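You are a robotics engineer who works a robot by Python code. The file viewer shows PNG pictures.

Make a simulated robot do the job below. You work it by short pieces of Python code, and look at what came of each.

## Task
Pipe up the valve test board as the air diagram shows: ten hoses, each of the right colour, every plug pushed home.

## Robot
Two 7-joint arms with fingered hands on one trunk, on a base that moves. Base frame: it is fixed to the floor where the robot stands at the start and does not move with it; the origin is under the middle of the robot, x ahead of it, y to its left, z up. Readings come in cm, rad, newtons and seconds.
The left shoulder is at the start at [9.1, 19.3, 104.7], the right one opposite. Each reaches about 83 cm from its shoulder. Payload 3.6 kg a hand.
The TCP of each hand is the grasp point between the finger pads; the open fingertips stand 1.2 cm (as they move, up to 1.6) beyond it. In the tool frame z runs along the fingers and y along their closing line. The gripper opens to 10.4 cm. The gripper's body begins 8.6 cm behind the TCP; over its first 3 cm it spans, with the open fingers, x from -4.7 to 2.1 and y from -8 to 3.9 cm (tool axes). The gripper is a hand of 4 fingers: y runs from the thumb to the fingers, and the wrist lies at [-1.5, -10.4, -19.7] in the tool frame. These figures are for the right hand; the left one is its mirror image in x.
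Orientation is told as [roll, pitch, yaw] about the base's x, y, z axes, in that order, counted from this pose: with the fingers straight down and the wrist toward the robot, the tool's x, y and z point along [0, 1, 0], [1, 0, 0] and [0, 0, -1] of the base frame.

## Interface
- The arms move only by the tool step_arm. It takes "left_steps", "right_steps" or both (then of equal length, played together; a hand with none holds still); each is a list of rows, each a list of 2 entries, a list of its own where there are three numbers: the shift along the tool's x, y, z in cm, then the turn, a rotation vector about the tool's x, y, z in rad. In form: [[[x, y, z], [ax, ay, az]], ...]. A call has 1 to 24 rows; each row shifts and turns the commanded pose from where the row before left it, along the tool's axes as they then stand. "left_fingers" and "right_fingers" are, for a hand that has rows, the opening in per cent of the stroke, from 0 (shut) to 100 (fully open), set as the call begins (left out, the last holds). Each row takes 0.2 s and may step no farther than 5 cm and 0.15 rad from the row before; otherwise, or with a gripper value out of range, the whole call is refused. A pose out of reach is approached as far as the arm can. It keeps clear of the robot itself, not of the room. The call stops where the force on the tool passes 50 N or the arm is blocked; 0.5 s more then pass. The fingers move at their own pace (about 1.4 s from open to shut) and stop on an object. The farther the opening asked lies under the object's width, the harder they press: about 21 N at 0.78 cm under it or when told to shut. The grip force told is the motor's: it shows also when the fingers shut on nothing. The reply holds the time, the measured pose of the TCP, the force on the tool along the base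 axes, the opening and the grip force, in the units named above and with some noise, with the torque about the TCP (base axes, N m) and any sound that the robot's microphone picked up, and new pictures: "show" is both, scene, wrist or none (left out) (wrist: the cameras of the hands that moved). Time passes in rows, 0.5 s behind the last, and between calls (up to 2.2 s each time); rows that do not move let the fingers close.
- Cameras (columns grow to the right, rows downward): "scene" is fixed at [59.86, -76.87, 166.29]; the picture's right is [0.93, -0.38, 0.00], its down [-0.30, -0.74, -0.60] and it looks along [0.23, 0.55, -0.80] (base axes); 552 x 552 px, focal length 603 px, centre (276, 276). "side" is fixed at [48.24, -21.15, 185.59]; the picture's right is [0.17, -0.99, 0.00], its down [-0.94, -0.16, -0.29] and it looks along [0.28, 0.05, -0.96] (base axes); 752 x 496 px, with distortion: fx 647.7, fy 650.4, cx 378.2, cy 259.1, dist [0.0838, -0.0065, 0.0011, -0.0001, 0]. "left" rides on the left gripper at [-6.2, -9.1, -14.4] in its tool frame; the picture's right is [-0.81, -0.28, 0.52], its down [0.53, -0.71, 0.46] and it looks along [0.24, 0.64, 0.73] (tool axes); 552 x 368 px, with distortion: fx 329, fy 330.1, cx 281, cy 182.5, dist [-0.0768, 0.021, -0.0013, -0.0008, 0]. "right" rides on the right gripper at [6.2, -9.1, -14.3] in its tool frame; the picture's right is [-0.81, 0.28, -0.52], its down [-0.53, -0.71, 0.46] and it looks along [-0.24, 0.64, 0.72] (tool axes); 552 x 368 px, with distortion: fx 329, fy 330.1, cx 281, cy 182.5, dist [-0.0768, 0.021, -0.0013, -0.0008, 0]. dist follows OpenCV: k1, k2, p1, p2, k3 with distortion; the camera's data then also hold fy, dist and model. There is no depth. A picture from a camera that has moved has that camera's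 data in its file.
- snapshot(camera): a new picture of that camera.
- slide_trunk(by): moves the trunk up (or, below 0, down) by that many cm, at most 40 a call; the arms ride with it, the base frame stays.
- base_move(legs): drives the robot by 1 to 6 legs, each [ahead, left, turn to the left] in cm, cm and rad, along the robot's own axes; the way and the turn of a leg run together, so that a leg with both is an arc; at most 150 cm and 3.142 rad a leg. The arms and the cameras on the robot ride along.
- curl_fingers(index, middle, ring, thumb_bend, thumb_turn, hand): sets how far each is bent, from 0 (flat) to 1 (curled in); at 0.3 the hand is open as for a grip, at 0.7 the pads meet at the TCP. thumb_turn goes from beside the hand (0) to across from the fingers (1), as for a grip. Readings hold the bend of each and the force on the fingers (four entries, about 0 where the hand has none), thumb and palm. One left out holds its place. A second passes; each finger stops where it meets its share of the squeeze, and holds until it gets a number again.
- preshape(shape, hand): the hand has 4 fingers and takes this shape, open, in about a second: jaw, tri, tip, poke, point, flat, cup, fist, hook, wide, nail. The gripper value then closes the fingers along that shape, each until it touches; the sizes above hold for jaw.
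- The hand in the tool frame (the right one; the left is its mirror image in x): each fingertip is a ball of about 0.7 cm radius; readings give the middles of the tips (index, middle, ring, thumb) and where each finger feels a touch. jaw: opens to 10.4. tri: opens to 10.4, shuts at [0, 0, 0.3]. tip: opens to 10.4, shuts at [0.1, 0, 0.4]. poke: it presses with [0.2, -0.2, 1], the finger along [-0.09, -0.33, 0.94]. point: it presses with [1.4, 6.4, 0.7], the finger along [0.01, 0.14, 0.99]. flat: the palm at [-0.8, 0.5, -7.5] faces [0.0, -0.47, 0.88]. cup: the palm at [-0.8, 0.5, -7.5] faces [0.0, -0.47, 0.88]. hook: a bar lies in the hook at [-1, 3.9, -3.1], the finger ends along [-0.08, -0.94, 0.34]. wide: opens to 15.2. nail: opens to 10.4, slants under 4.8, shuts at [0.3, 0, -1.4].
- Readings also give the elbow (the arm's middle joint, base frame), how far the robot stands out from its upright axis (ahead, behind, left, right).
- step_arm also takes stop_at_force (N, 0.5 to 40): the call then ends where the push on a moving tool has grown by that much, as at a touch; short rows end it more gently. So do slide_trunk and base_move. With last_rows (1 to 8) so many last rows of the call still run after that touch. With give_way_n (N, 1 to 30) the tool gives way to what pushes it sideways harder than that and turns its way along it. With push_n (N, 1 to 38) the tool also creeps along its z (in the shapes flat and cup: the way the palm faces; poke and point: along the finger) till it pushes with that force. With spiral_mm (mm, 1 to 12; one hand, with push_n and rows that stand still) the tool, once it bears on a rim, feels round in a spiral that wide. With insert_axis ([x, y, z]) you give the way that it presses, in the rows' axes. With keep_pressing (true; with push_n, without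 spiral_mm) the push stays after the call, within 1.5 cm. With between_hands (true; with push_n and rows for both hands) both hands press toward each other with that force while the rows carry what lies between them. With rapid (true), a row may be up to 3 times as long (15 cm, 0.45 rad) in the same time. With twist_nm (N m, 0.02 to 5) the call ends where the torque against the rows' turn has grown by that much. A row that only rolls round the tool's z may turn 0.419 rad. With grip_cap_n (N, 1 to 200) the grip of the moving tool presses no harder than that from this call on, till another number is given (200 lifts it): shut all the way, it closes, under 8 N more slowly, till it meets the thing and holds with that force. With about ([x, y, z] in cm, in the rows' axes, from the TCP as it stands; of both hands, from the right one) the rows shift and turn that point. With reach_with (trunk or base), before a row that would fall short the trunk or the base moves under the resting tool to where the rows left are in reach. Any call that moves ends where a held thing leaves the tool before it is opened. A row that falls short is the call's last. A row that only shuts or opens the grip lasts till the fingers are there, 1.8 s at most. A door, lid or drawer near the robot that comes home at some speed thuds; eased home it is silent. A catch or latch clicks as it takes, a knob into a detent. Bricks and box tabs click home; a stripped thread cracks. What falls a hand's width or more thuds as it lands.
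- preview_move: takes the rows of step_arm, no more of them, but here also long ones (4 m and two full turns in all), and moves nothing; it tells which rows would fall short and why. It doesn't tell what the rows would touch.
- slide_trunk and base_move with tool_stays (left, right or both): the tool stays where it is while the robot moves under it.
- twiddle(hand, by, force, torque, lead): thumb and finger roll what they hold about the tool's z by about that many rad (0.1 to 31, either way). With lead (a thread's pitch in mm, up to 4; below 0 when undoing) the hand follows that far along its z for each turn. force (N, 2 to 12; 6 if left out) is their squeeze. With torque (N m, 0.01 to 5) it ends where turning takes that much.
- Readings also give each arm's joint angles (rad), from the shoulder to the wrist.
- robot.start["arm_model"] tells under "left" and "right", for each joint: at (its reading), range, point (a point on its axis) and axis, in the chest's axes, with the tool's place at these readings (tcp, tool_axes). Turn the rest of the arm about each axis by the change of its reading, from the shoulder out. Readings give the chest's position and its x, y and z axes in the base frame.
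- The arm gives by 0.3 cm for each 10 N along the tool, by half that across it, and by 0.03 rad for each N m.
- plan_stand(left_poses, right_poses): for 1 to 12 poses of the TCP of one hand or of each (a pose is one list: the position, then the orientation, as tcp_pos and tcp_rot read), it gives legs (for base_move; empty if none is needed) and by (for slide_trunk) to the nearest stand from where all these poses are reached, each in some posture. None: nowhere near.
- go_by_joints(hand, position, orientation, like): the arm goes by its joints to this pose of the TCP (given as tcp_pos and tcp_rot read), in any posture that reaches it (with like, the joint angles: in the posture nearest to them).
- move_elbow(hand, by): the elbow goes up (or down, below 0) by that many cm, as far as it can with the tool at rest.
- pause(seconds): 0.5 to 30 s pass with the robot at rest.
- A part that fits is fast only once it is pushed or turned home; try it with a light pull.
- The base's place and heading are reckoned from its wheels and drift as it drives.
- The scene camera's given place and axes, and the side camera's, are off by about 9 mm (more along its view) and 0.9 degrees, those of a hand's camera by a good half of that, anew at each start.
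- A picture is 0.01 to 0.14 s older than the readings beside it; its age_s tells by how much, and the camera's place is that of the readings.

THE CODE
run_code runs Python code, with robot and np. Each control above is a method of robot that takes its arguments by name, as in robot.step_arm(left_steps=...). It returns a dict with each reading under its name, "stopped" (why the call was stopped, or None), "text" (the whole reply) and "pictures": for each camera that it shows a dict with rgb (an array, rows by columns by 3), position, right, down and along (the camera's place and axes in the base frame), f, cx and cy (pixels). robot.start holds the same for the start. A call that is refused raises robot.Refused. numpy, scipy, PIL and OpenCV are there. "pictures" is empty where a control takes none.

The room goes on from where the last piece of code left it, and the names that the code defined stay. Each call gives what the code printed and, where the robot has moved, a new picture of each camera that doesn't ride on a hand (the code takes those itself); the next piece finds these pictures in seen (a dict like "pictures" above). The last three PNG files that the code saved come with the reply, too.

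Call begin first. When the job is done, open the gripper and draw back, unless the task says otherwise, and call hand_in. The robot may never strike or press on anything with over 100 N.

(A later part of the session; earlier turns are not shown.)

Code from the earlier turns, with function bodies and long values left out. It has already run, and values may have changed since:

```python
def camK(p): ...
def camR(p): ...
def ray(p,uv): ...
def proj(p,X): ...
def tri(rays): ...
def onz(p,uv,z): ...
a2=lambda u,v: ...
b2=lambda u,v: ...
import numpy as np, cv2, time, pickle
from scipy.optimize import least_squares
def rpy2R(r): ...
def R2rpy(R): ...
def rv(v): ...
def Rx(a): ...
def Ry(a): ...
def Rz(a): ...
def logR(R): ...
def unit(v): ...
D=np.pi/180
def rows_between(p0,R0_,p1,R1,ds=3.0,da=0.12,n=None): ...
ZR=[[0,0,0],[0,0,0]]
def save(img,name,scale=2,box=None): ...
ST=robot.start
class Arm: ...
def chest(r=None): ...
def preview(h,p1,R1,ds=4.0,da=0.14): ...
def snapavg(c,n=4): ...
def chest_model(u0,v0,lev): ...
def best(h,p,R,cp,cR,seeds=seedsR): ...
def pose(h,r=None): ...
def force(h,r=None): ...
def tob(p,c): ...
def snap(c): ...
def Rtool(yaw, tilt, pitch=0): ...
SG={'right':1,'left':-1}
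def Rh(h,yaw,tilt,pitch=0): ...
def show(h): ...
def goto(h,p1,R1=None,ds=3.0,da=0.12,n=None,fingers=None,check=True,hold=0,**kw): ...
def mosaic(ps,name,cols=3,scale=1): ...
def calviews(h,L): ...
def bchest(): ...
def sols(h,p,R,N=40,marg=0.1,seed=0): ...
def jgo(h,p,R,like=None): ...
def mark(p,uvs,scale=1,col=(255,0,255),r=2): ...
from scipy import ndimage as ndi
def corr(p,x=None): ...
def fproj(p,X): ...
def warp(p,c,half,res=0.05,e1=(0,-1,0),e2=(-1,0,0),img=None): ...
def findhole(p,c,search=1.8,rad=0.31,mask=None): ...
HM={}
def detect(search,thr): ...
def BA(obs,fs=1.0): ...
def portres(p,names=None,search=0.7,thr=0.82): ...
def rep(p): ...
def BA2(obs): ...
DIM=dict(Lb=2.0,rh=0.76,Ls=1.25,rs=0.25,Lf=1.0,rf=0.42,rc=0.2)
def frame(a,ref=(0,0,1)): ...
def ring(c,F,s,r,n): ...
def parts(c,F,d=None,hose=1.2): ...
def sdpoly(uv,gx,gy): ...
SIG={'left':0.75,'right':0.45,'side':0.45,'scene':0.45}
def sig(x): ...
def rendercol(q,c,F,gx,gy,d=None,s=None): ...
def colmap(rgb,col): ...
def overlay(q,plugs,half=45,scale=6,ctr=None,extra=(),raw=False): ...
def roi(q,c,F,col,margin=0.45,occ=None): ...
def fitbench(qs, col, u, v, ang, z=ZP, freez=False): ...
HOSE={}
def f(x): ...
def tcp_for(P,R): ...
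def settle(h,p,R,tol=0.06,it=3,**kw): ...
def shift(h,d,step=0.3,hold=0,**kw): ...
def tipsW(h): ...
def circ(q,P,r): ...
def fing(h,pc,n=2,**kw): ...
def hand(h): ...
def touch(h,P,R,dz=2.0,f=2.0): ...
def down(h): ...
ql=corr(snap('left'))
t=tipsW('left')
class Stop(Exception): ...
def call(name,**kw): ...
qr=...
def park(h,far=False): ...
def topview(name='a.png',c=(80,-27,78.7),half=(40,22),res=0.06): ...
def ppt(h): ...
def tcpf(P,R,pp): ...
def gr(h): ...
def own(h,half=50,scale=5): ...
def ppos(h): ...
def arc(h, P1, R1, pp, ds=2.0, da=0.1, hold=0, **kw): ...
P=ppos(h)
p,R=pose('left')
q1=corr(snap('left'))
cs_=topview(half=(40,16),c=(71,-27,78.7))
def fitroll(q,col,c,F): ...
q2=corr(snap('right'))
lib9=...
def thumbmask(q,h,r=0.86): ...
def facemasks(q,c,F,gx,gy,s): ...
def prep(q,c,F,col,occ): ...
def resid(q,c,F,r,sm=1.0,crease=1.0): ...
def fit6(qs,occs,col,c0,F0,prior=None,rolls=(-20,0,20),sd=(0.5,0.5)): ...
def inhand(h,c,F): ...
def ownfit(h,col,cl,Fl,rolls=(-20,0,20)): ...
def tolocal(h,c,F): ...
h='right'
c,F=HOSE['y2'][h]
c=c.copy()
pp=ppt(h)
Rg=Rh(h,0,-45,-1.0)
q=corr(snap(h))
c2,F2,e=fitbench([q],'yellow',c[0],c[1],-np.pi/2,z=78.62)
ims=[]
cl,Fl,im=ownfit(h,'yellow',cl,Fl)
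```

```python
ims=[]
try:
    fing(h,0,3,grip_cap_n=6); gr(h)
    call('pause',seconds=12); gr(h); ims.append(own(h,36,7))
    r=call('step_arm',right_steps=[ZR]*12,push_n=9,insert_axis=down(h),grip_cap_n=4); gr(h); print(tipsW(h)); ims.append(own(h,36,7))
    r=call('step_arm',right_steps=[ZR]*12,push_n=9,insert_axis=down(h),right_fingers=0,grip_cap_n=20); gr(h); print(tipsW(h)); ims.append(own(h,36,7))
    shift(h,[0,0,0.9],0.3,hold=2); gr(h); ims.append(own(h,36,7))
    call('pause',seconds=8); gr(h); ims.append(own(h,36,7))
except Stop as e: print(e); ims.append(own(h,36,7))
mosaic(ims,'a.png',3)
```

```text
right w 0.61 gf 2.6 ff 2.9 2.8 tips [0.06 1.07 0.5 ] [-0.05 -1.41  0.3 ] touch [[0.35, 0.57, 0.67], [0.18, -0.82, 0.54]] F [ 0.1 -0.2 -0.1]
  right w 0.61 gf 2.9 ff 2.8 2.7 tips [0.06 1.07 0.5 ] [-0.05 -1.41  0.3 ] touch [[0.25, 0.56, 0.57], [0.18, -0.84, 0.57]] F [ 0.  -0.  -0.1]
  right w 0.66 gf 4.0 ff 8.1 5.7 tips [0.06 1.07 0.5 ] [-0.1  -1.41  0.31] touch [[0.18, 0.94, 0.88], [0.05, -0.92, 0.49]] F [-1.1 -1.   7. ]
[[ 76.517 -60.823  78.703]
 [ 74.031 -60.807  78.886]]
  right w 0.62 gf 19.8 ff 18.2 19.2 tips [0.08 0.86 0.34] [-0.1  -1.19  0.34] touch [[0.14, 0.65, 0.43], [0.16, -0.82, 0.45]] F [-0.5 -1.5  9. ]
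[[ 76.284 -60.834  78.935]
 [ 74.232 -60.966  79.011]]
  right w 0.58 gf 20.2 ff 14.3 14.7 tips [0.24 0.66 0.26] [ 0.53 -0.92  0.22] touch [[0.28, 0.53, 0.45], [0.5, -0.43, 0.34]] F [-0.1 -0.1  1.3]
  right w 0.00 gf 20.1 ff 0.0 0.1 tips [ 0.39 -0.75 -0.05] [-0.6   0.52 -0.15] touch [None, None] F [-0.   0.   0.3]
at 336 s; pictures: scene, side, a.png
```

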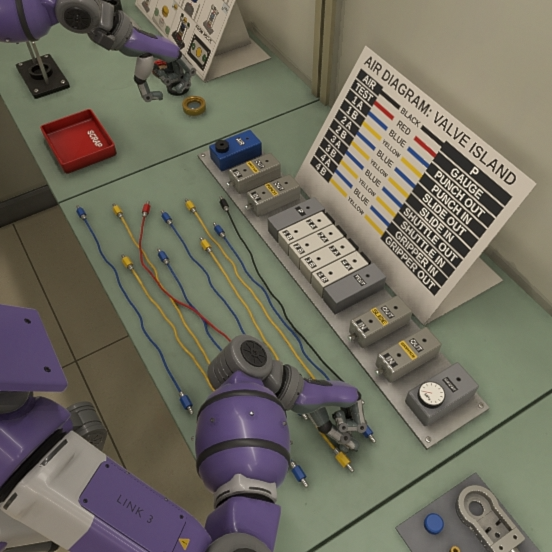

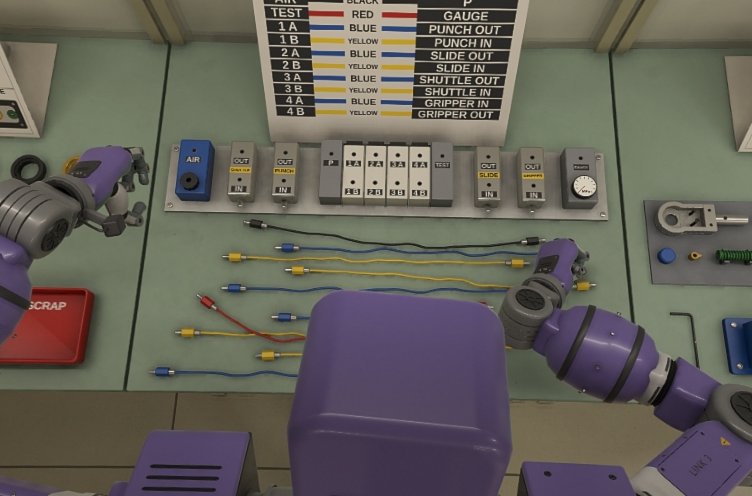

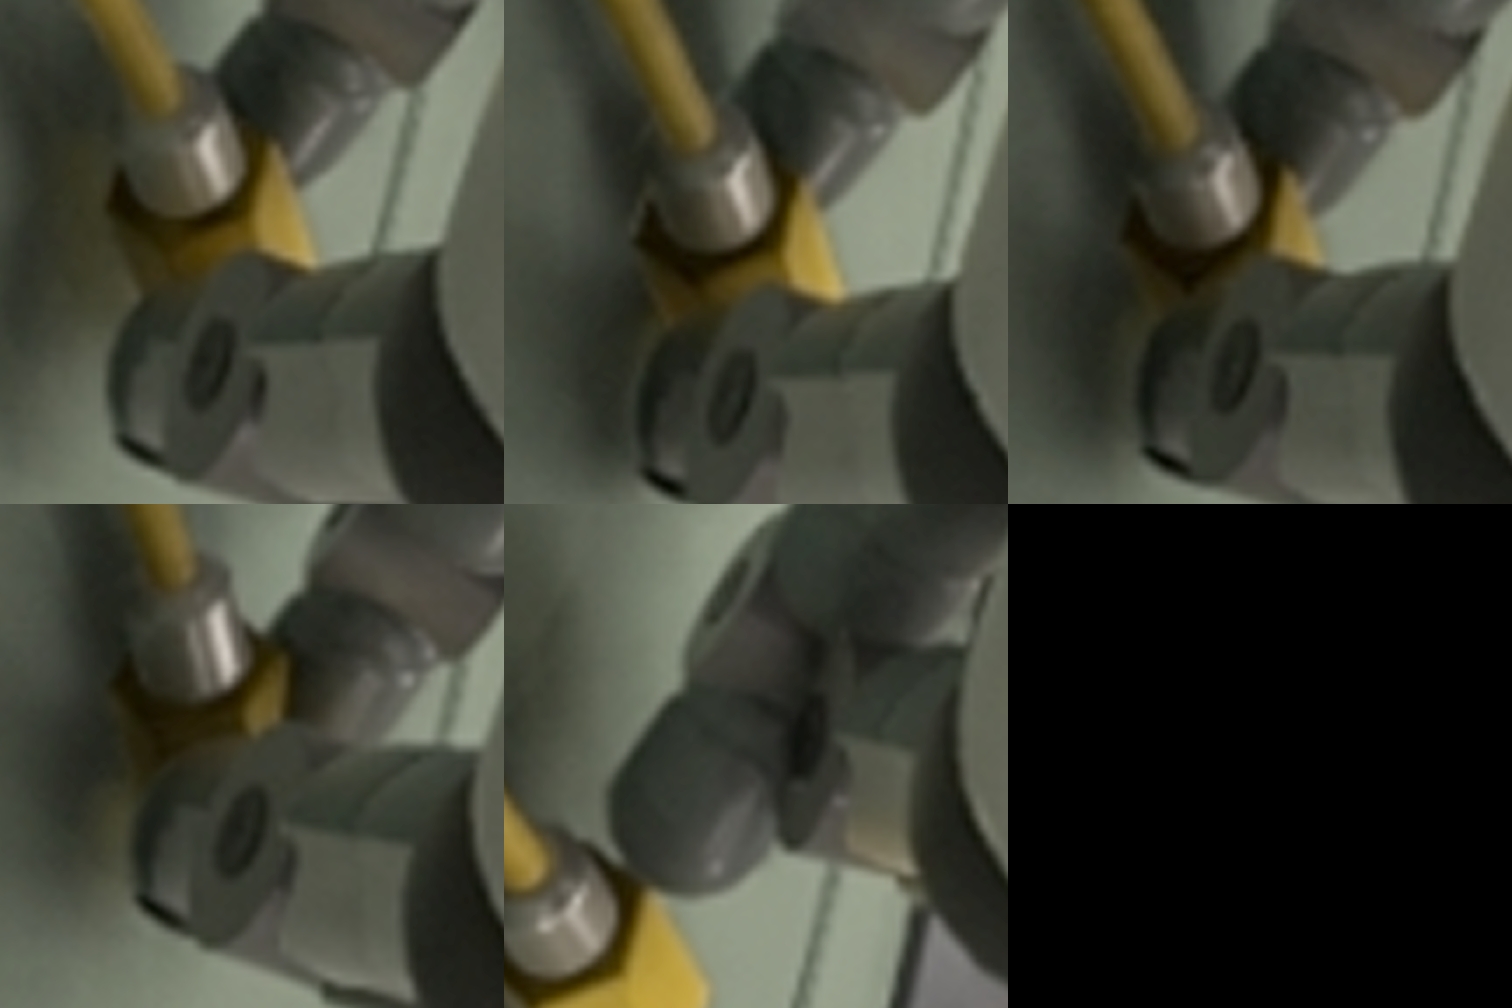

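```python
lib10=r'''
ZP=78.64
def Rpick(h,F,tilt=-45,pitch=-2.5):
    a=F[:,2]; yaw=np.arctan2(a[1],a[0])/D+90*SG[h]; yaw=(yaw+180)%360-180
    return Rz(yaw*D)@Rh(h,0,tilt,pitch)
def locate(name,h,guess=None,q=None):
    c,F=HOSE[name][h]; g=guess or (c[0],c[1],np.arctan2(F[1,2],F[0,2])/D)
    c,F,e=fitbench([q or corr(snap('side'))],HOSE[name]['col'],g[0],g[1],g[2]*D,z=ZP)
    HOSE[name][h]=(c,F); print('  ',name,h,c.round(2),'heading %.1f e %.2f'%(np.arctan2(F[1,2],F[0,2])/D,e)); return c,F
def nudge(h,c,F,d,tilt=-25,z=79.3,op=21):
    R=Rpick(h,F,tilt,0); fing(h,op,1,grip_cap_n=4); pp=ppt(h); P=np.array([c[0],c[1],z])-0.2*F[:,2]
    goto(h,tcpf(P+[0,0,6],R,pp),R); goto(h,tcpf(P+[0,0,1.5],R,pp),R,hold=1); settle(h,tcpf(P+[0,0,1.3],R,pp),R,tol=0.1)
    shift(h,[0,0,-1.3],0.2,stop_at_force=3)
    d=np.array([d[0],d[1],0.]); shift(h,d+unit(d)*0.5,0.3,stop_at_force=5); shift(h,-unit(d)*0.4,0.4); shift(h,[0,0,4],1.5)
'''
open('lib10.py','w').write(lib10); exec(lib10)
fing('right',22,2,grip_cap_n=4); shift('right',[0,0,6],1.5)
nudge('right',*HOSE['k']['right'],(0.8,0))
park('right')
call('preshape',shape='tip',hand='left')
nudge('left',*HOSE['k']['left'],(-1.4,0),op=19)
park('left')
cs_=topview(half=(40,10),c=(77,-27,78.7))
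locate('k','left',(81.8,-5.8,90),cs_); locate('k','right',(82,-53.5,-85),cs_); locate('y2','right',(73.3,-61.5,-90),cs_); locate('y2','left',(75,-13.5,90),cs_)
```

```text
[step_arm stopped: stopped in row 7 (left hand): the force on the tool changed by as much as was asked; the commanded pose now lies on the row's line, as far along as the tool got]
   k left [81.7  -5.81 78.64] heading 86.4 e 0.19
   k right [ 81.78 -53.48  78.64] heading -79.8 e 0.17
   y2 right [ 71.77 -61.32  78.64] heading -95.3 e 0.13
   y2 left [ 75.12 -13.6   78.64] heading 89.0 e 0.13
at 364 s; pictures: scene, side, a.png
```

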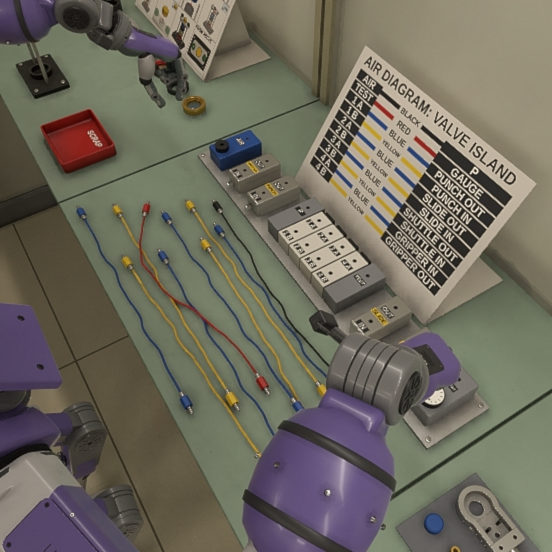

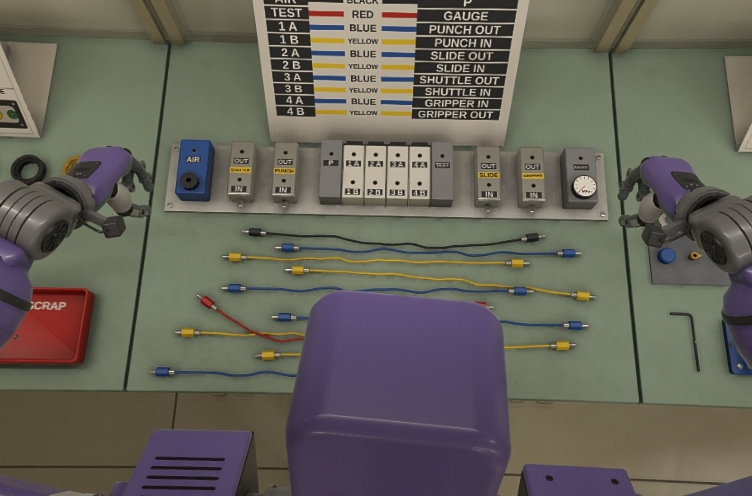

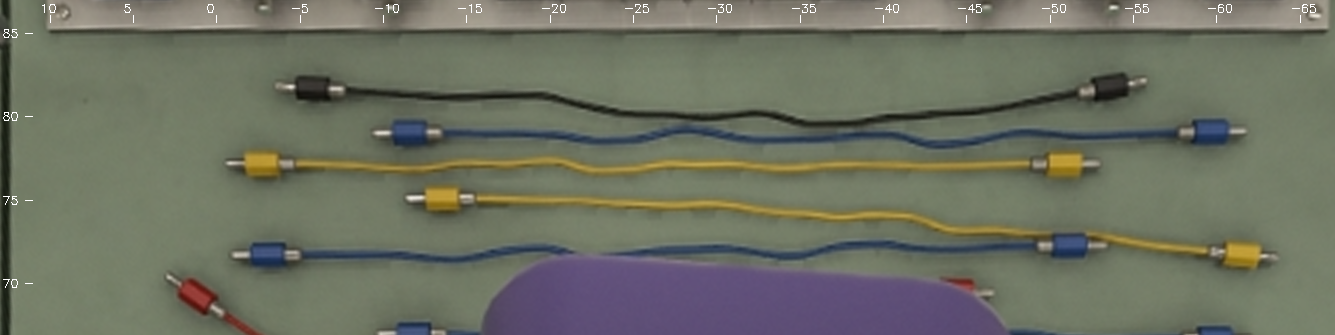

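```python
lib11=r'''
HELD={}
def pick(name,h,tilt=-45,pitch=-2.5,op=21,cap=4,back=0.1,side=0.0,own_fit=True):
    c,F=HOSE[name][h]; col=HOSE[name]['col']; R=Rpick(h,F,tilt,pitch)
    fing(h,op,1,grip_cap_n=cap); pp=ppt(h); yv=unit(R[:,1]*[1,1,0])
    P=c-back*F[:,2]+side*yv
    arc(h,P+[0,0,6],R,pp,ds=3,da=0.13); goto(h,tcpf(P+[0,0,2.0],R,pp),R,hold=1); settle(h,tcpf(P+[0,0,1.8],R,pp),R,tol=0.12,it=2)
    q=corr(snap(h))
    if own_fit and col!='black':
        c2,F2,e=fitbench([q],col,c[0],c[1],np.arctan2(F[1,2],F[0,2]),z=ZP); print('   own-cam offset',(c2-c).round(2),'e %.2f'%e)
    settle(h,tcpf(P+[0,0,1.5],R,pp),R,tol=0.07,it=2)
    shift(h,[0,0,-1.8],0.15,stop_at_force=3); t=tipsW(h); print('   touch tips z',t[:,2].round(2),'mid off',(t.mean(0)-P).round(2))
    if t[0,2]>79.15 or t[1,2]>79.2: raise Stop('tips too high')
    call('step_arm',**{h+'_steps':[ZR]*8,h+'_fingers':0},grip_cap_n=cap,push_n=5,insert_axis=down(h)); print('   shut tips z',tipsW(h)[:,2].round(2)); gr(h)
    tp,tR=pose(h); cc_=c+yv*((ppos(h)-c)@yv)
    HELD[h]=dict(name=name,col=col,cl=tR.T@(cc_-tp),Fl=tR.T@F)
    shift(h,[0,0,1.0],0.5,hold=1); gr(h)
    return q
def rows_arc(h,way,pp,n):
    # way: list of (P,R) of the pinch point; n rows for each leg
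    p,R=pose(h); rows=[]
    for (P1,R1),k in zip(way,n):
        P0=p+R@pp; R0_=R; w=logR(R0_.T@R1)
        for i in range(1,k+1):
            Rn=R0_@rv(w*i/k); pn=P0+(np.array(P1)-P0)*i/k-Rn@pp
            rows.append([(R.T@(pn-p)).tolist(),(w/k).tolist()]); p,R=pn,Rn
    return rows
def both(wl,wr,ds=1.5,da=0.08,hold=1,check=True,dry=False,**kw):
    W={'left':wl,'right':wr}; W={h:w for h,w in W.items() if w}; m=len(next(iter(W.values()))); n=[1]*m
    for h,w in W.items():
        P,R=ppos(h),pose(h)[1]
        for i,(P1,R1) in enumerate(w):
            n[i]=max(n[i],int(np.ceil(max(np.linalg.norm(np.array(P1)-P)/ds,np.linalg.norm(logR(R.T@R1))/da)))); P,R=np.array(P1),R1
    if check:
        k=[max(1,int(x*min(1,22/sum(n)))) for x in n]
        if sum(k)<=24:
            t=robot.preview_move(**{h+'_steps':rows_arc(h,w,ppt(h),k) for h,w in W.items()})['text']
            if dry: print(t.split('\n')[0][:400]); return
            if not t.startswith('every row is in reach'): raise RuntimeError(t[:500])
    rows={h:rows_arc(h,w,ppt(h),n)+[ZR]*hold for h,w in W.items()}; N=sum(n)+hold
    for i in range(0,N,24):
        r=call('step_arm',**{h+'_steps':x[i:i+24] for h,x in rows.items()},**kw)
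        if r['stopped']: break
    return r
def plugW(h):
    tp,tR=pose(h); return tp+tR@HELD[h]['cl'],tR@HELD[h]['Fl']
'''
open('lib11.py','w').write(lib11); exec(lib11)
q1=pick('k','left'); i1=own('left',45,6)
q2=pick('k','right',side=0.1); i2=own('right',45,6); gr('left')
mosaic([overlay(q1,[HOSE['k']['left']],45,6),overlay(q2,[HOSE['k']['right']],45,6),i1,i2],'a.png',2)
```

```text
touch tips z [79.39 79.24] mid off [-0.11  0.26  0.67]
Traceback (most recent call last):
  File "code41", line 50, in <module>
    q1=pick('k','left'); i1=own('left',45,6)
Stop: tips too high
at 371 s; pictures: scene, side
```

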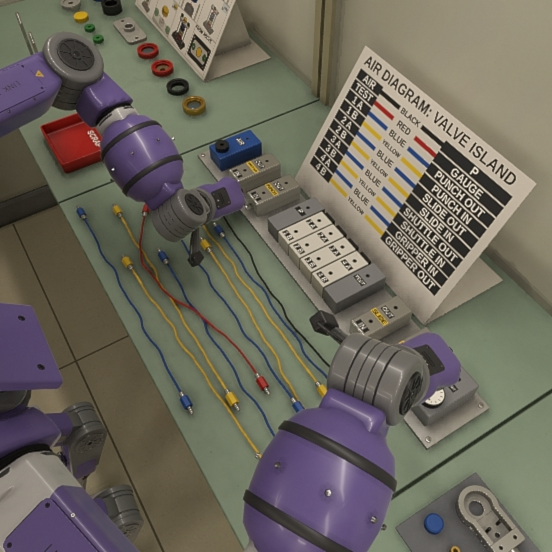

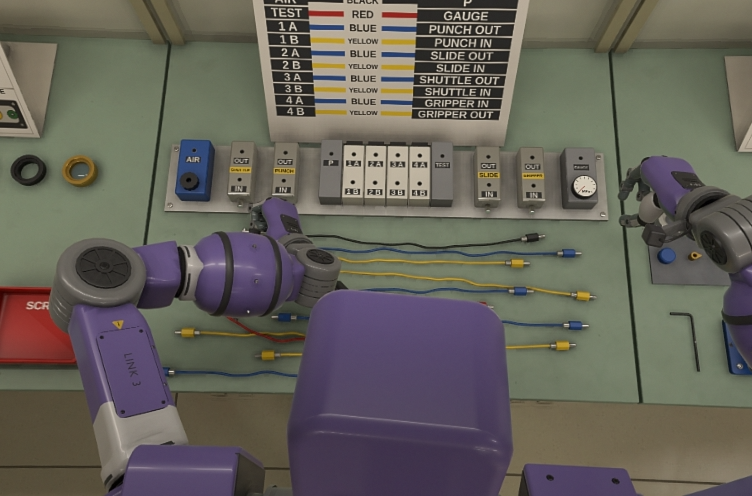

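```python
print(ST['text'])
```

```text
t: 371.0
left_tcp_pos: [81.6, 5.65, 79.51]
left_tcp_rot: [0.784, -0.041, 0.075]
left_force: [-0.5, 0.7, 0.3]
left_moment: [0.02, 0.01, -0.01]
left_grip_width: 1.94
left_grasp_force: 0.0
left_shape: tip
left_bend: [0.61, 0.93, 0.95, 0.62, 1.0]
left_finger forces: [0.1, 0.0, 0.0, 0.1, 0.0, 0.0]
left_fingertips: [[0.06, 1.83, 0.34], [0.9, -0.4, -4.74], [2.49, -0.7, -5.54], [0.02, -1.87, 0.29]]
left_joint angles: [-1.169, 2.559, 1.021, 1.885, 0.431, -1.656, 1.309]
left_elbow: [62.26, 14.4, 109.93]
left hand out of reach, approached as far as the arm can: row 6 (row 6: joint 1, 2 at its end (1 is at the shoulder); short by 0.3 cm and 0.0 rad)
right_tcp_pos: [88.07, -50.24, 98.15]
right_tcp_rot: [0.167, -0.002, 0.136]
right_force: [-0.6, -1.1, -0.5]
right_moment: [0.0, 0.01, -0.03]
right_grip_width: 2.32
right_grasp_force: 0.0
right_shape: tip
right_bend: [0.62, 0.93, 0.95, 0.61, 1.0]
right_finger forces: [0.1, 0.1, 0.1, 0.1, 0.0, 0.0]
right_fingertips: [[0.05, 1.78, 0.39], [-0.92, -0.27, -4.75], [-2.52, -0.69, -5.62], [0.02, -1.9, 0.27]]
right_joint angles: [1.323, 1.33, -0.595, 1.944, 1.299, -1.201, 0.579]
right_elbow: [54.26, -70.98, 110.13]
left joints allow a turn about the tool's z of: [1.745, 0.0]
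trunk travel left (down, up): [-37.8, 15.8]
robot x, y, heading: [32.33, -24.16, 0.134]
stands out: [56.7, 26.5, 41.6, 56.3]
chest position: [38.05, -23.41, 115.57]
chest axes: [[0.8603, 0.1129, -0.4971], [-0.1302, 0.9915, 0.0], [0.4929, 0.0647, 0.8677]]
at 371 s; pictures: none, as the robot has not moved
```

```python
lib12=r'''
class Stop(Exception): pass
ALLOW=['force on the tool changed by as much']
def call(name,**kw):
    global ST
    r=getattr(robot,name)(**kw)
    if 'right_tcp_pos' in r: ST=r
    s=r.get('stopped')
    for l in r.get('text','').split('\n'):
        if 'heard' in l.lower() or 'sound' in l.lower(): print('  [',l,']')
    if s and not any(a in s for a in ALLOW): raise Stop(s)
    if s and 'force on the tool changed' not in s: print('  [stopped: %s]'%s)
    if name=='step_arm':
        for l in r.get('text','').split('\n'):
            if 'out of reach' in l: raise Stop(l)
        for h in('left','right'):
            if h+'_steps' in kw and r[h+'_joint angles'][1]>1.4: print('  ! %s q2 %.2f'%(h,r[h+'_joint angles'][1]))
    return r
def lowelbow(h,q2=0.9):
    q=ST[h+'_joint angles']
    if q2+0.1<q[1]<1.57 and ST[h+'_elbow'][2]>100:
        call('move_elbow',hand=h,by=-min(10,ST[h+'_elbow'][2]-99))
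PARK={'right':[82,-58,94],'left':[82,2,94]}
def park(h):
    p,R=pose(h)
    if p[2]<90: goto(h,p+[0,0,92-p[2]],R)
    goto(h,PARK[h],Rh(h,-20,15,0)); lowelbow(h)
'''
open('lib12.py','w').write(lib12); exec(lib12)
shift('left',[0,3,5],1.0)
goto('left',[82,0,95],Rh('left',0,0,-10))
goto('left',[84,0,108],Rh('left',-10,20,-15))
r=jgo('left',(84,0,108),Rh('left',-10,20,-15),[1.22,0.74,0.07,2.06,0.86,-1.68,0.62]); show('left')
for h in('left','right'):
    lowelbow(h); show(h); park(h); show(h); print(ST[h+'_elbow'])
```

```text
! left q2 2.43
  ! left q2 1.82
  ! left q2 1.75
  goto left off by 0.32 cm 0.005 rad
left pos [ 84.01  -0.06 107.9 ] tilt,pitch,yaw [-20.1 -14.7   9.8] F [0.1 0.7 0. ] w 1.94 gf 0.0 q [-0.11  1.78  0.93  2.05  1.31 -0.89  1.06]
left pos [ 84.01  -0.06 107.9 ] tilt,pitch,yaw [-20.1 -14.7   9.8] F [0.1 0.7 0. ] w 1.94 gf 0.0 q [-0.11  1.78  0.93  2.05  1.31 -0.89  1.06]
  ! left q2 1.83
left pos [82.02  2.09 94.09] tilt,pitch,yaw [-15.1  -0.3  20. ] F [-0.2  0.3 -1.1] w 1.94 gf 0.0 q [-0.31  1.83  0.75  2.06  1.11 -0.89  1.36]
[42.74, 26.69, 117.89]
right pos [ 80.09 -62.16  98.15] tilt,pitch,yaw [ 9.6 -0.1 -0.3] F [ 0.1 -0.2  0.1] w 2.32 gf 0.1 q [ 1.13  1.04 -0.09  1.95  1.14 -1.57  0.47]
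right pos [ 81.94 -57.92  94.07] tilt,pitch,yaw [ 15.1  -0.2 -20. ] F [ 0.  -0.7 -0.6] w 2.32 gf 0.1 q [ 1.05  0.91 -0.2   2.06  0.81 -1.57  0.92]
[57.87, -64.81, 97.46]
at 383 s; pictures: scene, side
```

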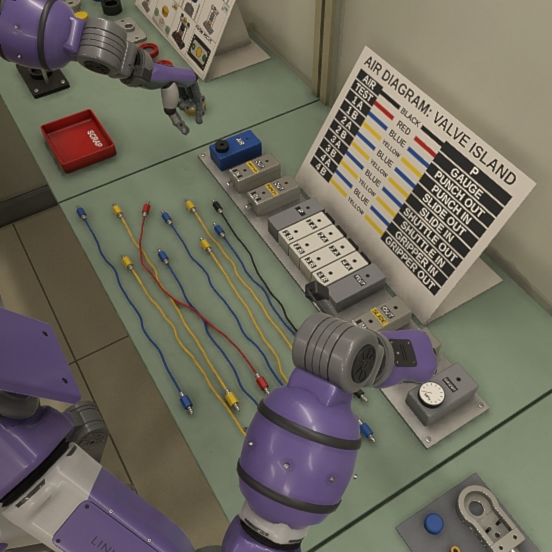

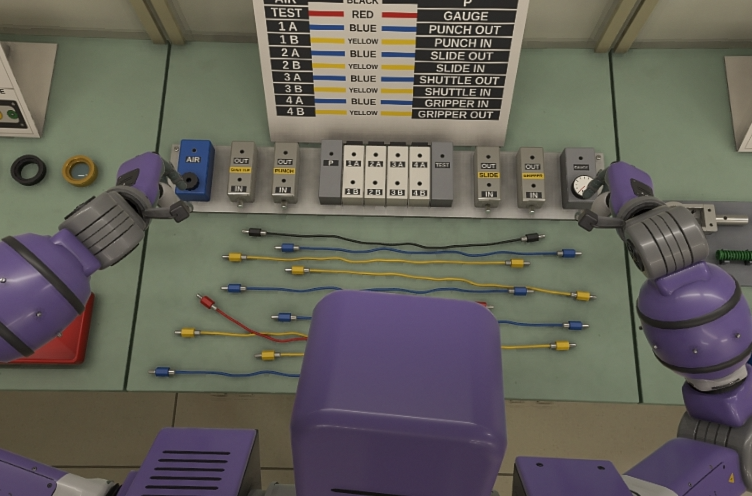

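```python
def unflip(h):
    P=np.array([84,0 if h=='left' else -56,108.]); R=Rh(h,-10,20,-15)
    p,R_=pose(h)
    if p[2]<90: goto(h,p+[0,0,92-p[2]],R_)
    goto(h,P,R)
    for like in ([1.22,0.95,-0.07,2.06,0.98,-1.5,0.76],[1.32,1.19,-0.32,2.06,1.1,-1.28,0.89],[1.8,1.38,-0.96,2.06,1.18,-1.05,1.0],[2.6,1.0,-1.6,2.06,1.2,-1.2,1.0]):
        try: r=jgo(h,P,R,like)
        except robot.Refused as e: print('refused',e); continue
        show(h)
        if ST[h+'_joint angles'][1]<1.5: break
unflip('left')
```

```text
! left q2 1.79
left pos [ 83.93   0.08 108.04] tilt,pitch,yaw [-19.9 -14.8   9.9] F [-0.1  0.8 -0.4] w 1.94 gf 0.1 q [ 1.36  1.21 -0.38  2.06  1.11 -1.26  0.9 ]
at 388 s; pictures: scene, side
```

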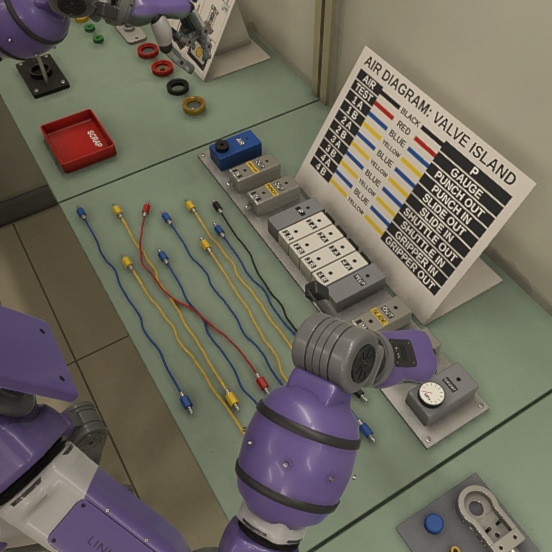

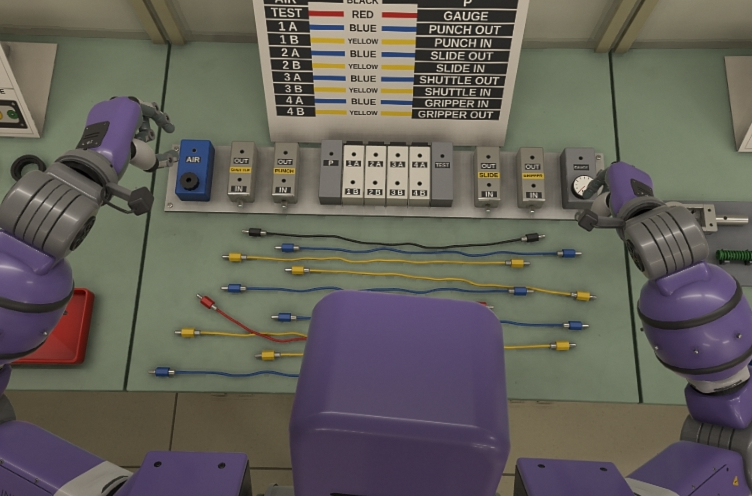

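```python
lowelbow('left'); park('left'); show('left')
q1=pick('k','left'); i1=own('left',45,6); show('left')
q2=pick('k','right',side=0.1); i2=own('right',45,6); gr('left'); show('right')
mosaic([overlay(q1,[HOSE['k']['left']],45,6),overlay(q2,[HOSE['k']['right']],45,6),i1,i2],'a.png',2)
```

```text
left pos [82.09  1.94 93.92] tilt,pitch,yaw [-14.9  -0.3  20.2] F [-0.3 -1.2 -0.3] w 1.94 gf 0.1 q [ 0.94  0.79 -0.02  2.05  0.73 -1.64  0.79]
   touch tips z [78.98 78.89] mid off [ 0.03 -0.02  0.29]
   shut tips z [78.76 78.87]
  left w 0.72 gf 4.0 ff 5.7 5.6 tips [-0.08  1.06  0.42] [ 0.07 -1.44  0.26] touch [[-0.22, 0.71, 0.65], [-0.06, -1.02, 0.76]] F [ 0.6 -0.4  5.2]
  left w 0.77 gf 3.5 ff 2.9 2.9 tips [-0.08  1.06  0.42] [ 0.02 -1.55  0.28] touch [[-0.23, 0.49, 0.63], [-0.22, -0.88, 0.6]] F [-0.3  0.6 -0.4]
left pos [81.75 -6.31 79.94] tilt,pitch,yaw [45.  -2.3 -3.6] F [-0.3  0.6 -0.4] w 0.77 gf 3.5 q [ 1.14  0.58 -1.03  1.9  -0.19 -1.77  0.54]
   touch tips z [78.9  78.89] mid off [ 0.14 -0.09  0.25]
   shut tips z [78.81 78.92]
  right w 1.09 gf 4.1 ff 4.1 5.6 tips [0.1  1.21 0.41] [-0.17 -1.36  0.35] touch [[0.18, 0.63, 0.56], [0.11, -1.13, 0.69]] F [-0.4  0.6  4.6]
  right w 1.19 gf 3.2 ff 2.0 2.0 tips [0.1  1.21 0.41] [ 0.13 -1.4   0.29] touch [[0.34, 0.67, 0.6], [0.29, -0.79, 0.56]] F [ 0.1 -0.  -1.1]
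  left w 0.91 gf 3.0 ff 0.7 0.8 tips [-0.11  0.72  0.28] [ 0.02 -1.09  0.16] touch [[-0.41, 0.22, 0.54], [-0.25, -0.61, 0.47]] F [-0.   0.4  0.6]
right pos [ 81.79 -53.11  79.97] tilt,pitch,yaw [-45.3  -2.6  10.2] F [ 0.1 -0.  -1.1] w 1.19 gf 3.2 q [ 1.16  0.7  -1.07  1.96 -0.13 -1.63  0.53]
at 414 s; pictures: scene, side, a.png
```

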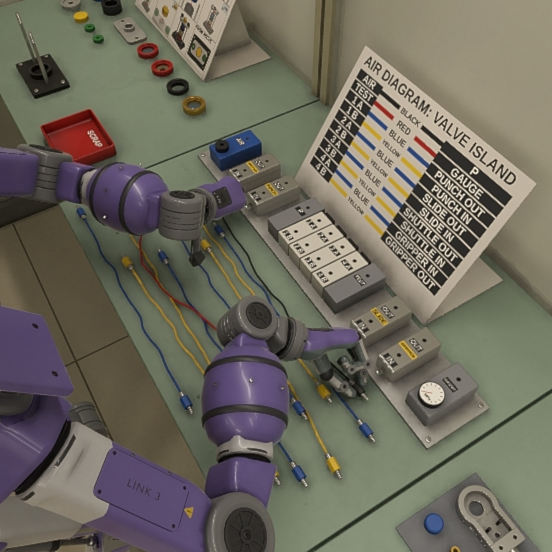

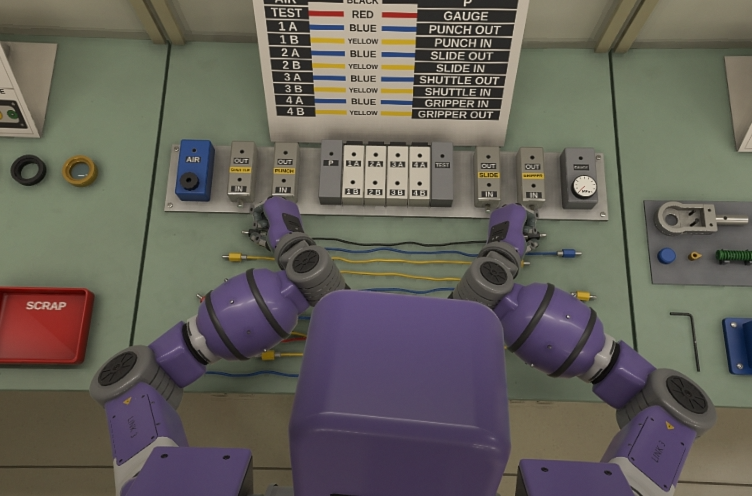

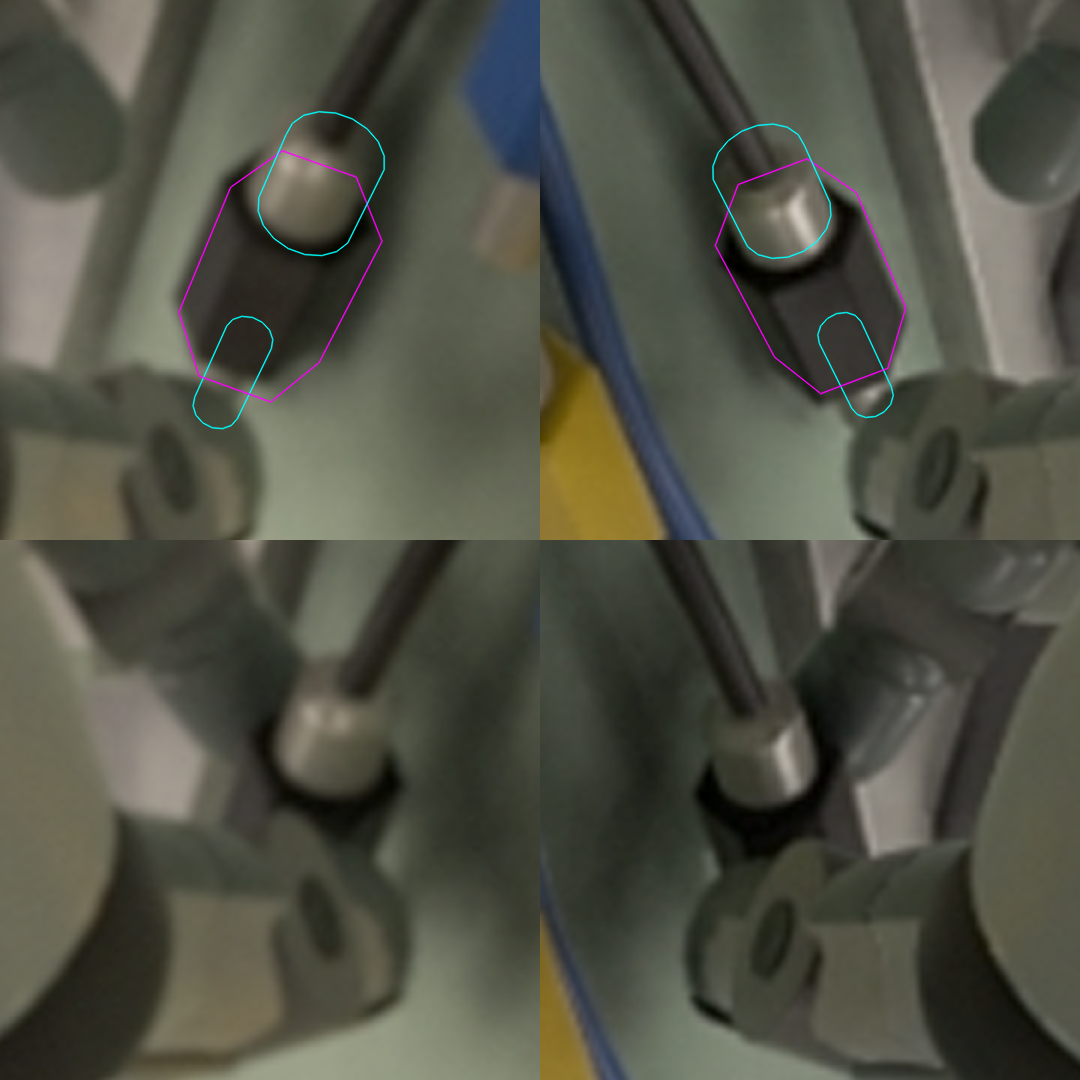

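```python
shift('left',[0,0,-0.7],0.35); fing('left',21,1); HELD.pop('left')
gr('right')
goto('left',pose('left')[0]+[0,6,8],Rh('left',0,-10),check=False); gr('right')
ims=[]
h='right'; pp=ppt(h)
try:
    for th,P in[(30,(81.8,-52.5,80.8)),(60,(81.8,-50,81.6)),(90,(81.8,-46,82))]:
        arc(h,np.array(P),Rh(h,0,-45+th),pp,ds=2,da=0.14); gr(h); ims.append(own(h,45,5))
        q=corr(snap('left')); ims.append(cv2.resize(q['rgb'],(675,450)))
except Stop as e: print(e)
mosaic(ims,'a.png',2)
```

```text
right w 1.38 gf 2.5 ff 2.1 2.0 tips [0.1  1.21 0.41] [ 0.01 -1.2   0.17] touch [[0.35, 0.7, 0.47], [0.17, -0.83, 0.53]] F [-0.1 -0.  -0.1]
  goto left off by 0.48 cm 0.008 rad
  right w 1.38 gf 2.7 ff 2.1 2.1 tips [0.1  1.21 0.41] [ 0.01 -1.2   0.17] touch [[0.26, 0.65, 0.54], [0.25, -0.77, 0.46]] F [-1.   0.5  0.1]
stopped in row 4 (right hand): the held thing left the tool; the commanded pose is now the measured one
Traceback (most recent call last):
  File "code46", line 12, in <module>
    mosaic(ims,'a.png',2)
    ~~~~~~^^^^^^^^^^^^^^^
ValueError: max() iterable argument is empty
at 420 s; pictures: scene, side
```

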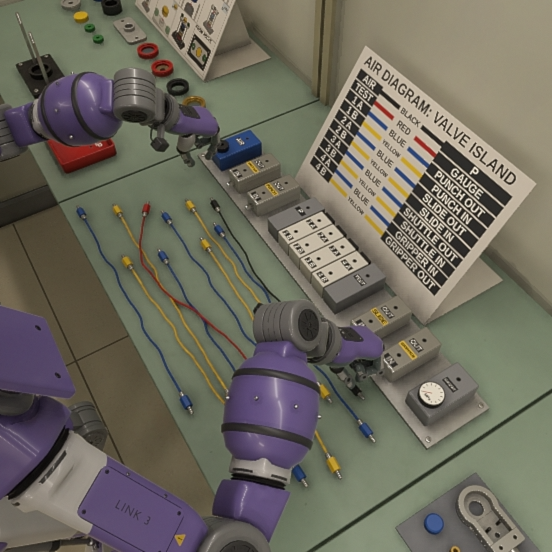

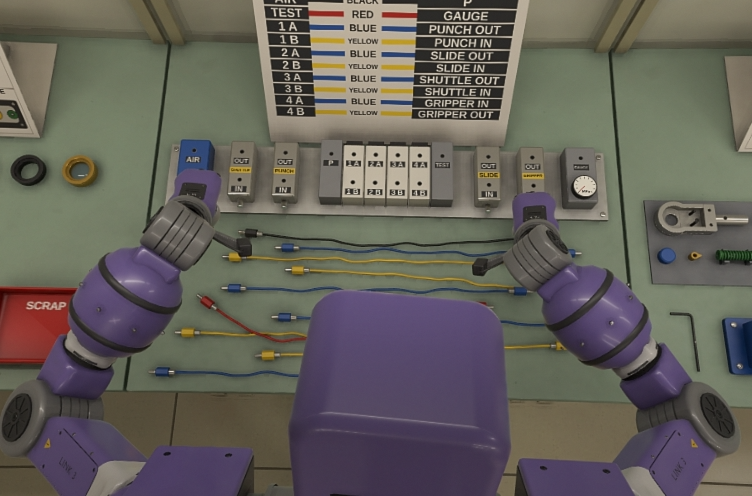

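```python
fing('right',21,1); HELD.pop('right',None); shift('right',[0,0,5],1.5); park('right'); park('left')
cs_=topview(half=(40,10),c=(77,-27,78.7))
locate('k','left',(81.6,-5.2,88),cs_); locate('k','right',(82,-52.5,-85),cs_)
def npick(name,h,end=None,tilt=0,pitch=0,op=21,cap=5,back=0.3,side=0.0,flip=False):
    c,F=HOSE[name][end or h]; col=HOSE[name]['col']; R=Rpick(h,F@Rx(np.pi) if flip else F,tilt,pitch)
    if ST[h+'_shape']!='nail': call('preshape',shape='nail',hand=h)
    fing(h,op,2,grip_cap_n=cap); pp=ppt(h); yv=unit(R[:,1]*[1,1,0])
    P=c-back*F[:,2]+side*yv
    arc(h,P+[0,0,5],R,pp,ds=3,da=0.13); goto(h,tcpf(P+[0,0,1.8],R,pp),R,hold=1); settle(h,tcpf(P+[0,0,1.6],R,pp),R,tol=0.08,it=3)
    q=corr(snap(h))
    shift(h,[0,0,-1.9],0.15,stop_at_force=3); t=tipsW(h); print('   touch tips z',t[:,2].round(2),'mid off',(t.mean(0)-P).round(2),ST.get(h+'_touch'))
    if t[0,2]>79.15 or t[1,2]>79.2: raise Stop('tips too high')
    call('step_arm',**{h+'_steps':[ZR]*8,h+'_fingers':0},grip_cap_n=cap,push_n=3,insert_axis=down(h)); print('   shut tips z',tipsW(h)[:,2].round(2)); gr(h)
    tp,tR=pose(h); cc_=c+yv*((ppos(h)-c)@yv)
    HELD[h]=dict(name=name,col=col,cl=tR.T@(cc_-tp),Fl=tR.T@F)
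    shift(h,[0,0,1.2],0.6,hold=1); gr(h)
    return q
q1=npick('k','left'); ims=[own('left',45,6)]
call('pause',seconds=4); gr('left')
fing('left',0,4,grip_cap_n=10); gr('left'); call('pause',seconds=4); gr('left'); ims.append(own('left',45,6))
mosaic(ims,'b.png',2)
```

```text
k left [81.52 -5.17 78.64] heading 85.2 e 0.18
   k right [ 81.72 -52.92  78.64] heading -84.4 e 0.18
   touch tips z [79.75 79.95] mid off [ 0.06 -0.16  1.21] [[0.43, 5.49, -3.88], None, None, None]
Traceback (most recent call last):
  File "code47", line 19, in <module>
    q1=npick('k','left'); ims=[own('left',45,6)]
  File "code47", line 13, in npick
    if t[0,2]>79.15 or t[1,2]>79.2: raise Stop('tips too high')
                                    ^^^^^^^^^^^^^^^^^^^^^^^^^^^
Stop: tips too high
at 436 s; pictures: scene, side, a.png
```

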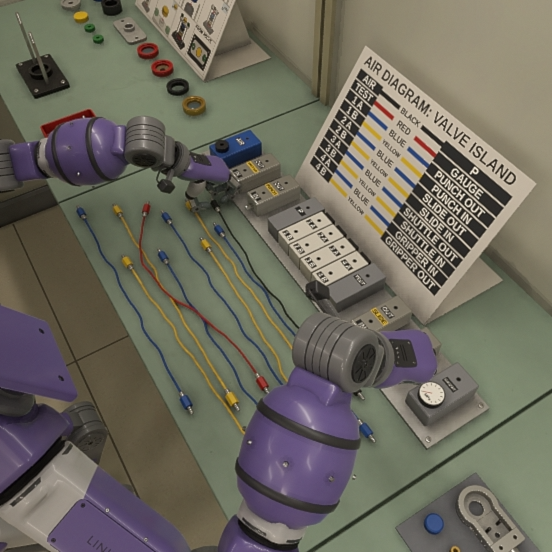

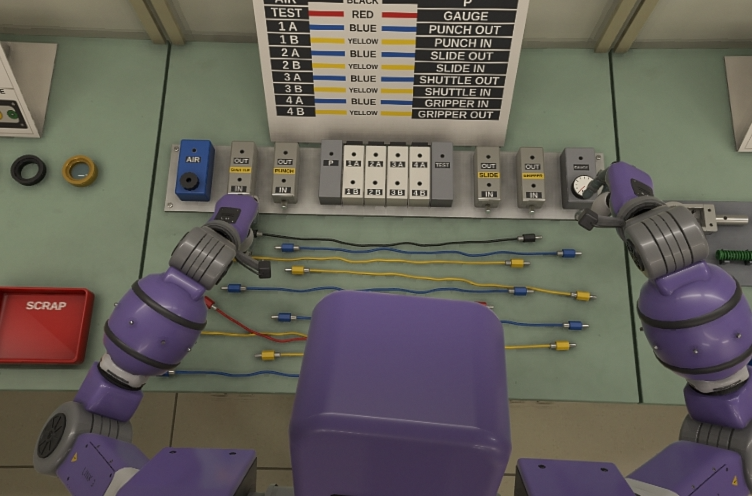

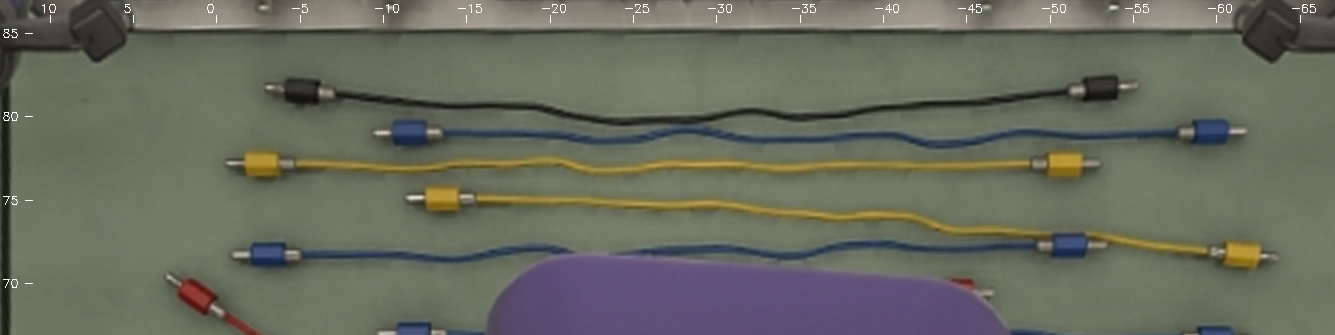

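```python
shift('left',[-0.5,0,5],1.5); call('preshape',shape='tip',hand='left')
h='left'
q1=pick('k','left',tilt=-43)
cp_,Fp=HOSE['y1']['left']
c,F=plugW(h); R=pose(h)[1]; pp=ppt(h); off=ppos(h)-c; print(off)
tgt=np.array([cp_[0]-0.12,cp_[1]-0.4,ZP+1.25])
Rn=Rz(4.8*D)@R
both([(ppos(h)+[0,0,0.9],R),(tgt+off+[0,0,0.5],Rn)],None,ds=1.5,check=False); gr(h)
settle(h,tcpf(tgt+off+[0,0,0.4],Rn,pp),Rn,tol=0.1,it=1)
i1=own(h,55,5)
shift(h,[0,0,-0.6],0.1,stop_at_force=1.5); gr(h); print(tipsW(h),ppos(h)-tgt)
i2=own(h,55,5)
mosaic([i1,i2],'a.png',2)
```

```text
touch tips z [78.88 78.86] mid off [ 0.08 -0.02  0.23]
   shut tips z [78.8  78.92]
  left w 0.59 gf 3.8 ff 7.4 5.2 tips [-0.09  1.03  0.48] [ 0.11 -1.49  0.33] touch [[-0.19, 0.72, 0.75], [-0.21, -1.03, 0.46]] F [0.1 0.3 4.9]
  left w 0.40 gf 3.5 ff 1.7 1.2 tips [-0.23  0.52  0.42] [ 0.03 -1.12  0.26] touch [[-0.42, 0.03, 0.65], [-0.43, -0.54, 0.67]] F [-0.4 -0.   1.5]
[-0.102 -0.388  0.19 ]
Traceback (most recent call last):
  File "code48", line 9, in <module>
    both([(ppos(h)+[0,0,0.9],R),(tgt+off+[0,0,0.5],Rn)],None,ds=1.5,check=False); gr(h)
    ~~~~^^^^^^^^^^^^^^^^^^^^^^^^^^^^^^^^^^^^^^^^^^^^^^^^^^^^^^^^^^^^^^^^^^^^^^^^
Stop: stopped in row 3 (left hand): the held thing left the tool; the commanded pose is now the measured one
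at 452 s; pictures: scene, side
```

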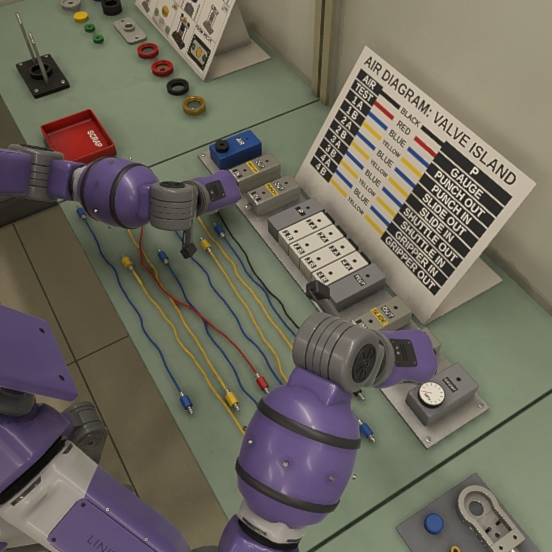

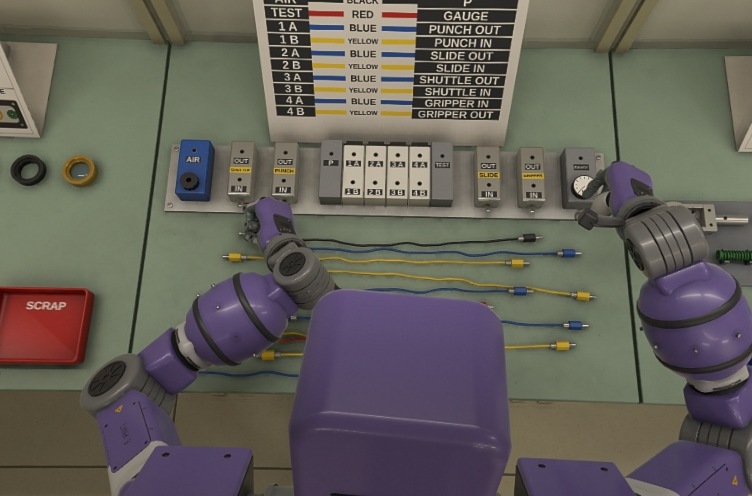

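```python
fing('left',21,1); HELD.pop('left',None); shift('left',[0,0,5],1.5); park('left')
cs_=corr(snap('side')); locate('k','left',(81.3,-5.2,88),cs_); locate('y1','left',None,cs_)
def pick0(name,h,end=None,tilt=0,pitch=-1,op=21,cap=3,back=0.15,side=0.0):
    c,F=HOSE[name][end or h]; col=HOSE[name]['col']; R=Rpick(h,F,tilt,pitch)
    fing(h,op,1,grip_cap_n=cap); pp=ppt(h); yv=unit(R[:,1]*[1,1,0])
    P=c-back*F[:,2]+side*yv
    arc(h,P+[0,0,5],R,pp,ds=3,da=0.13); goto(h,tcpf(P+[0,0,1.7],R,pp),R,hold=1); settle(h,tcpf(P+[0,0,1.5],R,pp),R,tol=0.08,it=3)
    shift(h,[0,0,-1.8],0.15,stop_at_force=2.5); t=tipsW(h); print('   touch tips z',t[:,2].round(2),'mid off',(t.mean(0)-P).round(2),ST.get(h+'_touch'),force(h).round(1))
    if t[0,2]>79.1 or t[1,2]>79.15: raise Stop('tips too high')
    call('step_arm',**{h+'_steps':[ZR]*8,h+'_fingers':0},grip_cap_n=cap,push_n=1.5,insert_axis=down(h)); print('   shut tips z',tipsW(h)[:,2].round(2)); gr(h)
    tp,tR=pose(h); cc_=c+yv*((ppos(h)-c)@yv)
    HELD[h]=dict(name=name,col=col,cl=tR.T@(cc_-tp),Fl=tR.T@F)
    shift(h,[0,0,0.8],0.4,hold=1); gr(h)
pick0('k','left'); i1=own('left',45,6)
call('pause',seconds=5); gr('left'); i2=own('left',45,6)
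mosaic([i1,i2],'a.png',2)
```

```text
k left [81.29 -5.19 78.64] heading 85.0 e 0.19
   y1 left [77.19 -2.81 78.64] heading 89.0 e 0.12
  goto left off by 0.30 cm 0.004 rad
   touch tips z [78.88 78.89] mid off [-0.06 -0.02  0.24] [None, None, None, [-0.23, -2.21, 1.18]] [ 0.2  0.1 -0.7]
   shut tips z [78.95 79.07]
  left w 0.73 gf 3.2 ff 3.4 3.0 tips [-0.09  1.2   0.44] [-0.01 -1.25  0.26] touch [[-0.1, 0.63, 0.72], [-0.01, -0.68, 0.61]] F [ 0.1 -0.2  2. ]
  left w 0.56 gf 3.7 ff 2.8 2.8 tips [-0.21  1.13  0.43] [-0.07 -1.16  0.36] touch [[-0.07, 0.77, 0.71], [-0.14, -0.73, 0.69]] F [-0.1  0.1  1. ]
  left w 0.66 gf 2.6 ff 1.6 1.5 tips [-0.12  1.03  0.42] [-0.03 -1.11  0.2 ] touch [[-0.08, 0.44, 0.7], [-0.07, -0.43, 0.61]] F [-0.   0.1 -0.1]
at 474 s; pictures: scene, side, a.png
```

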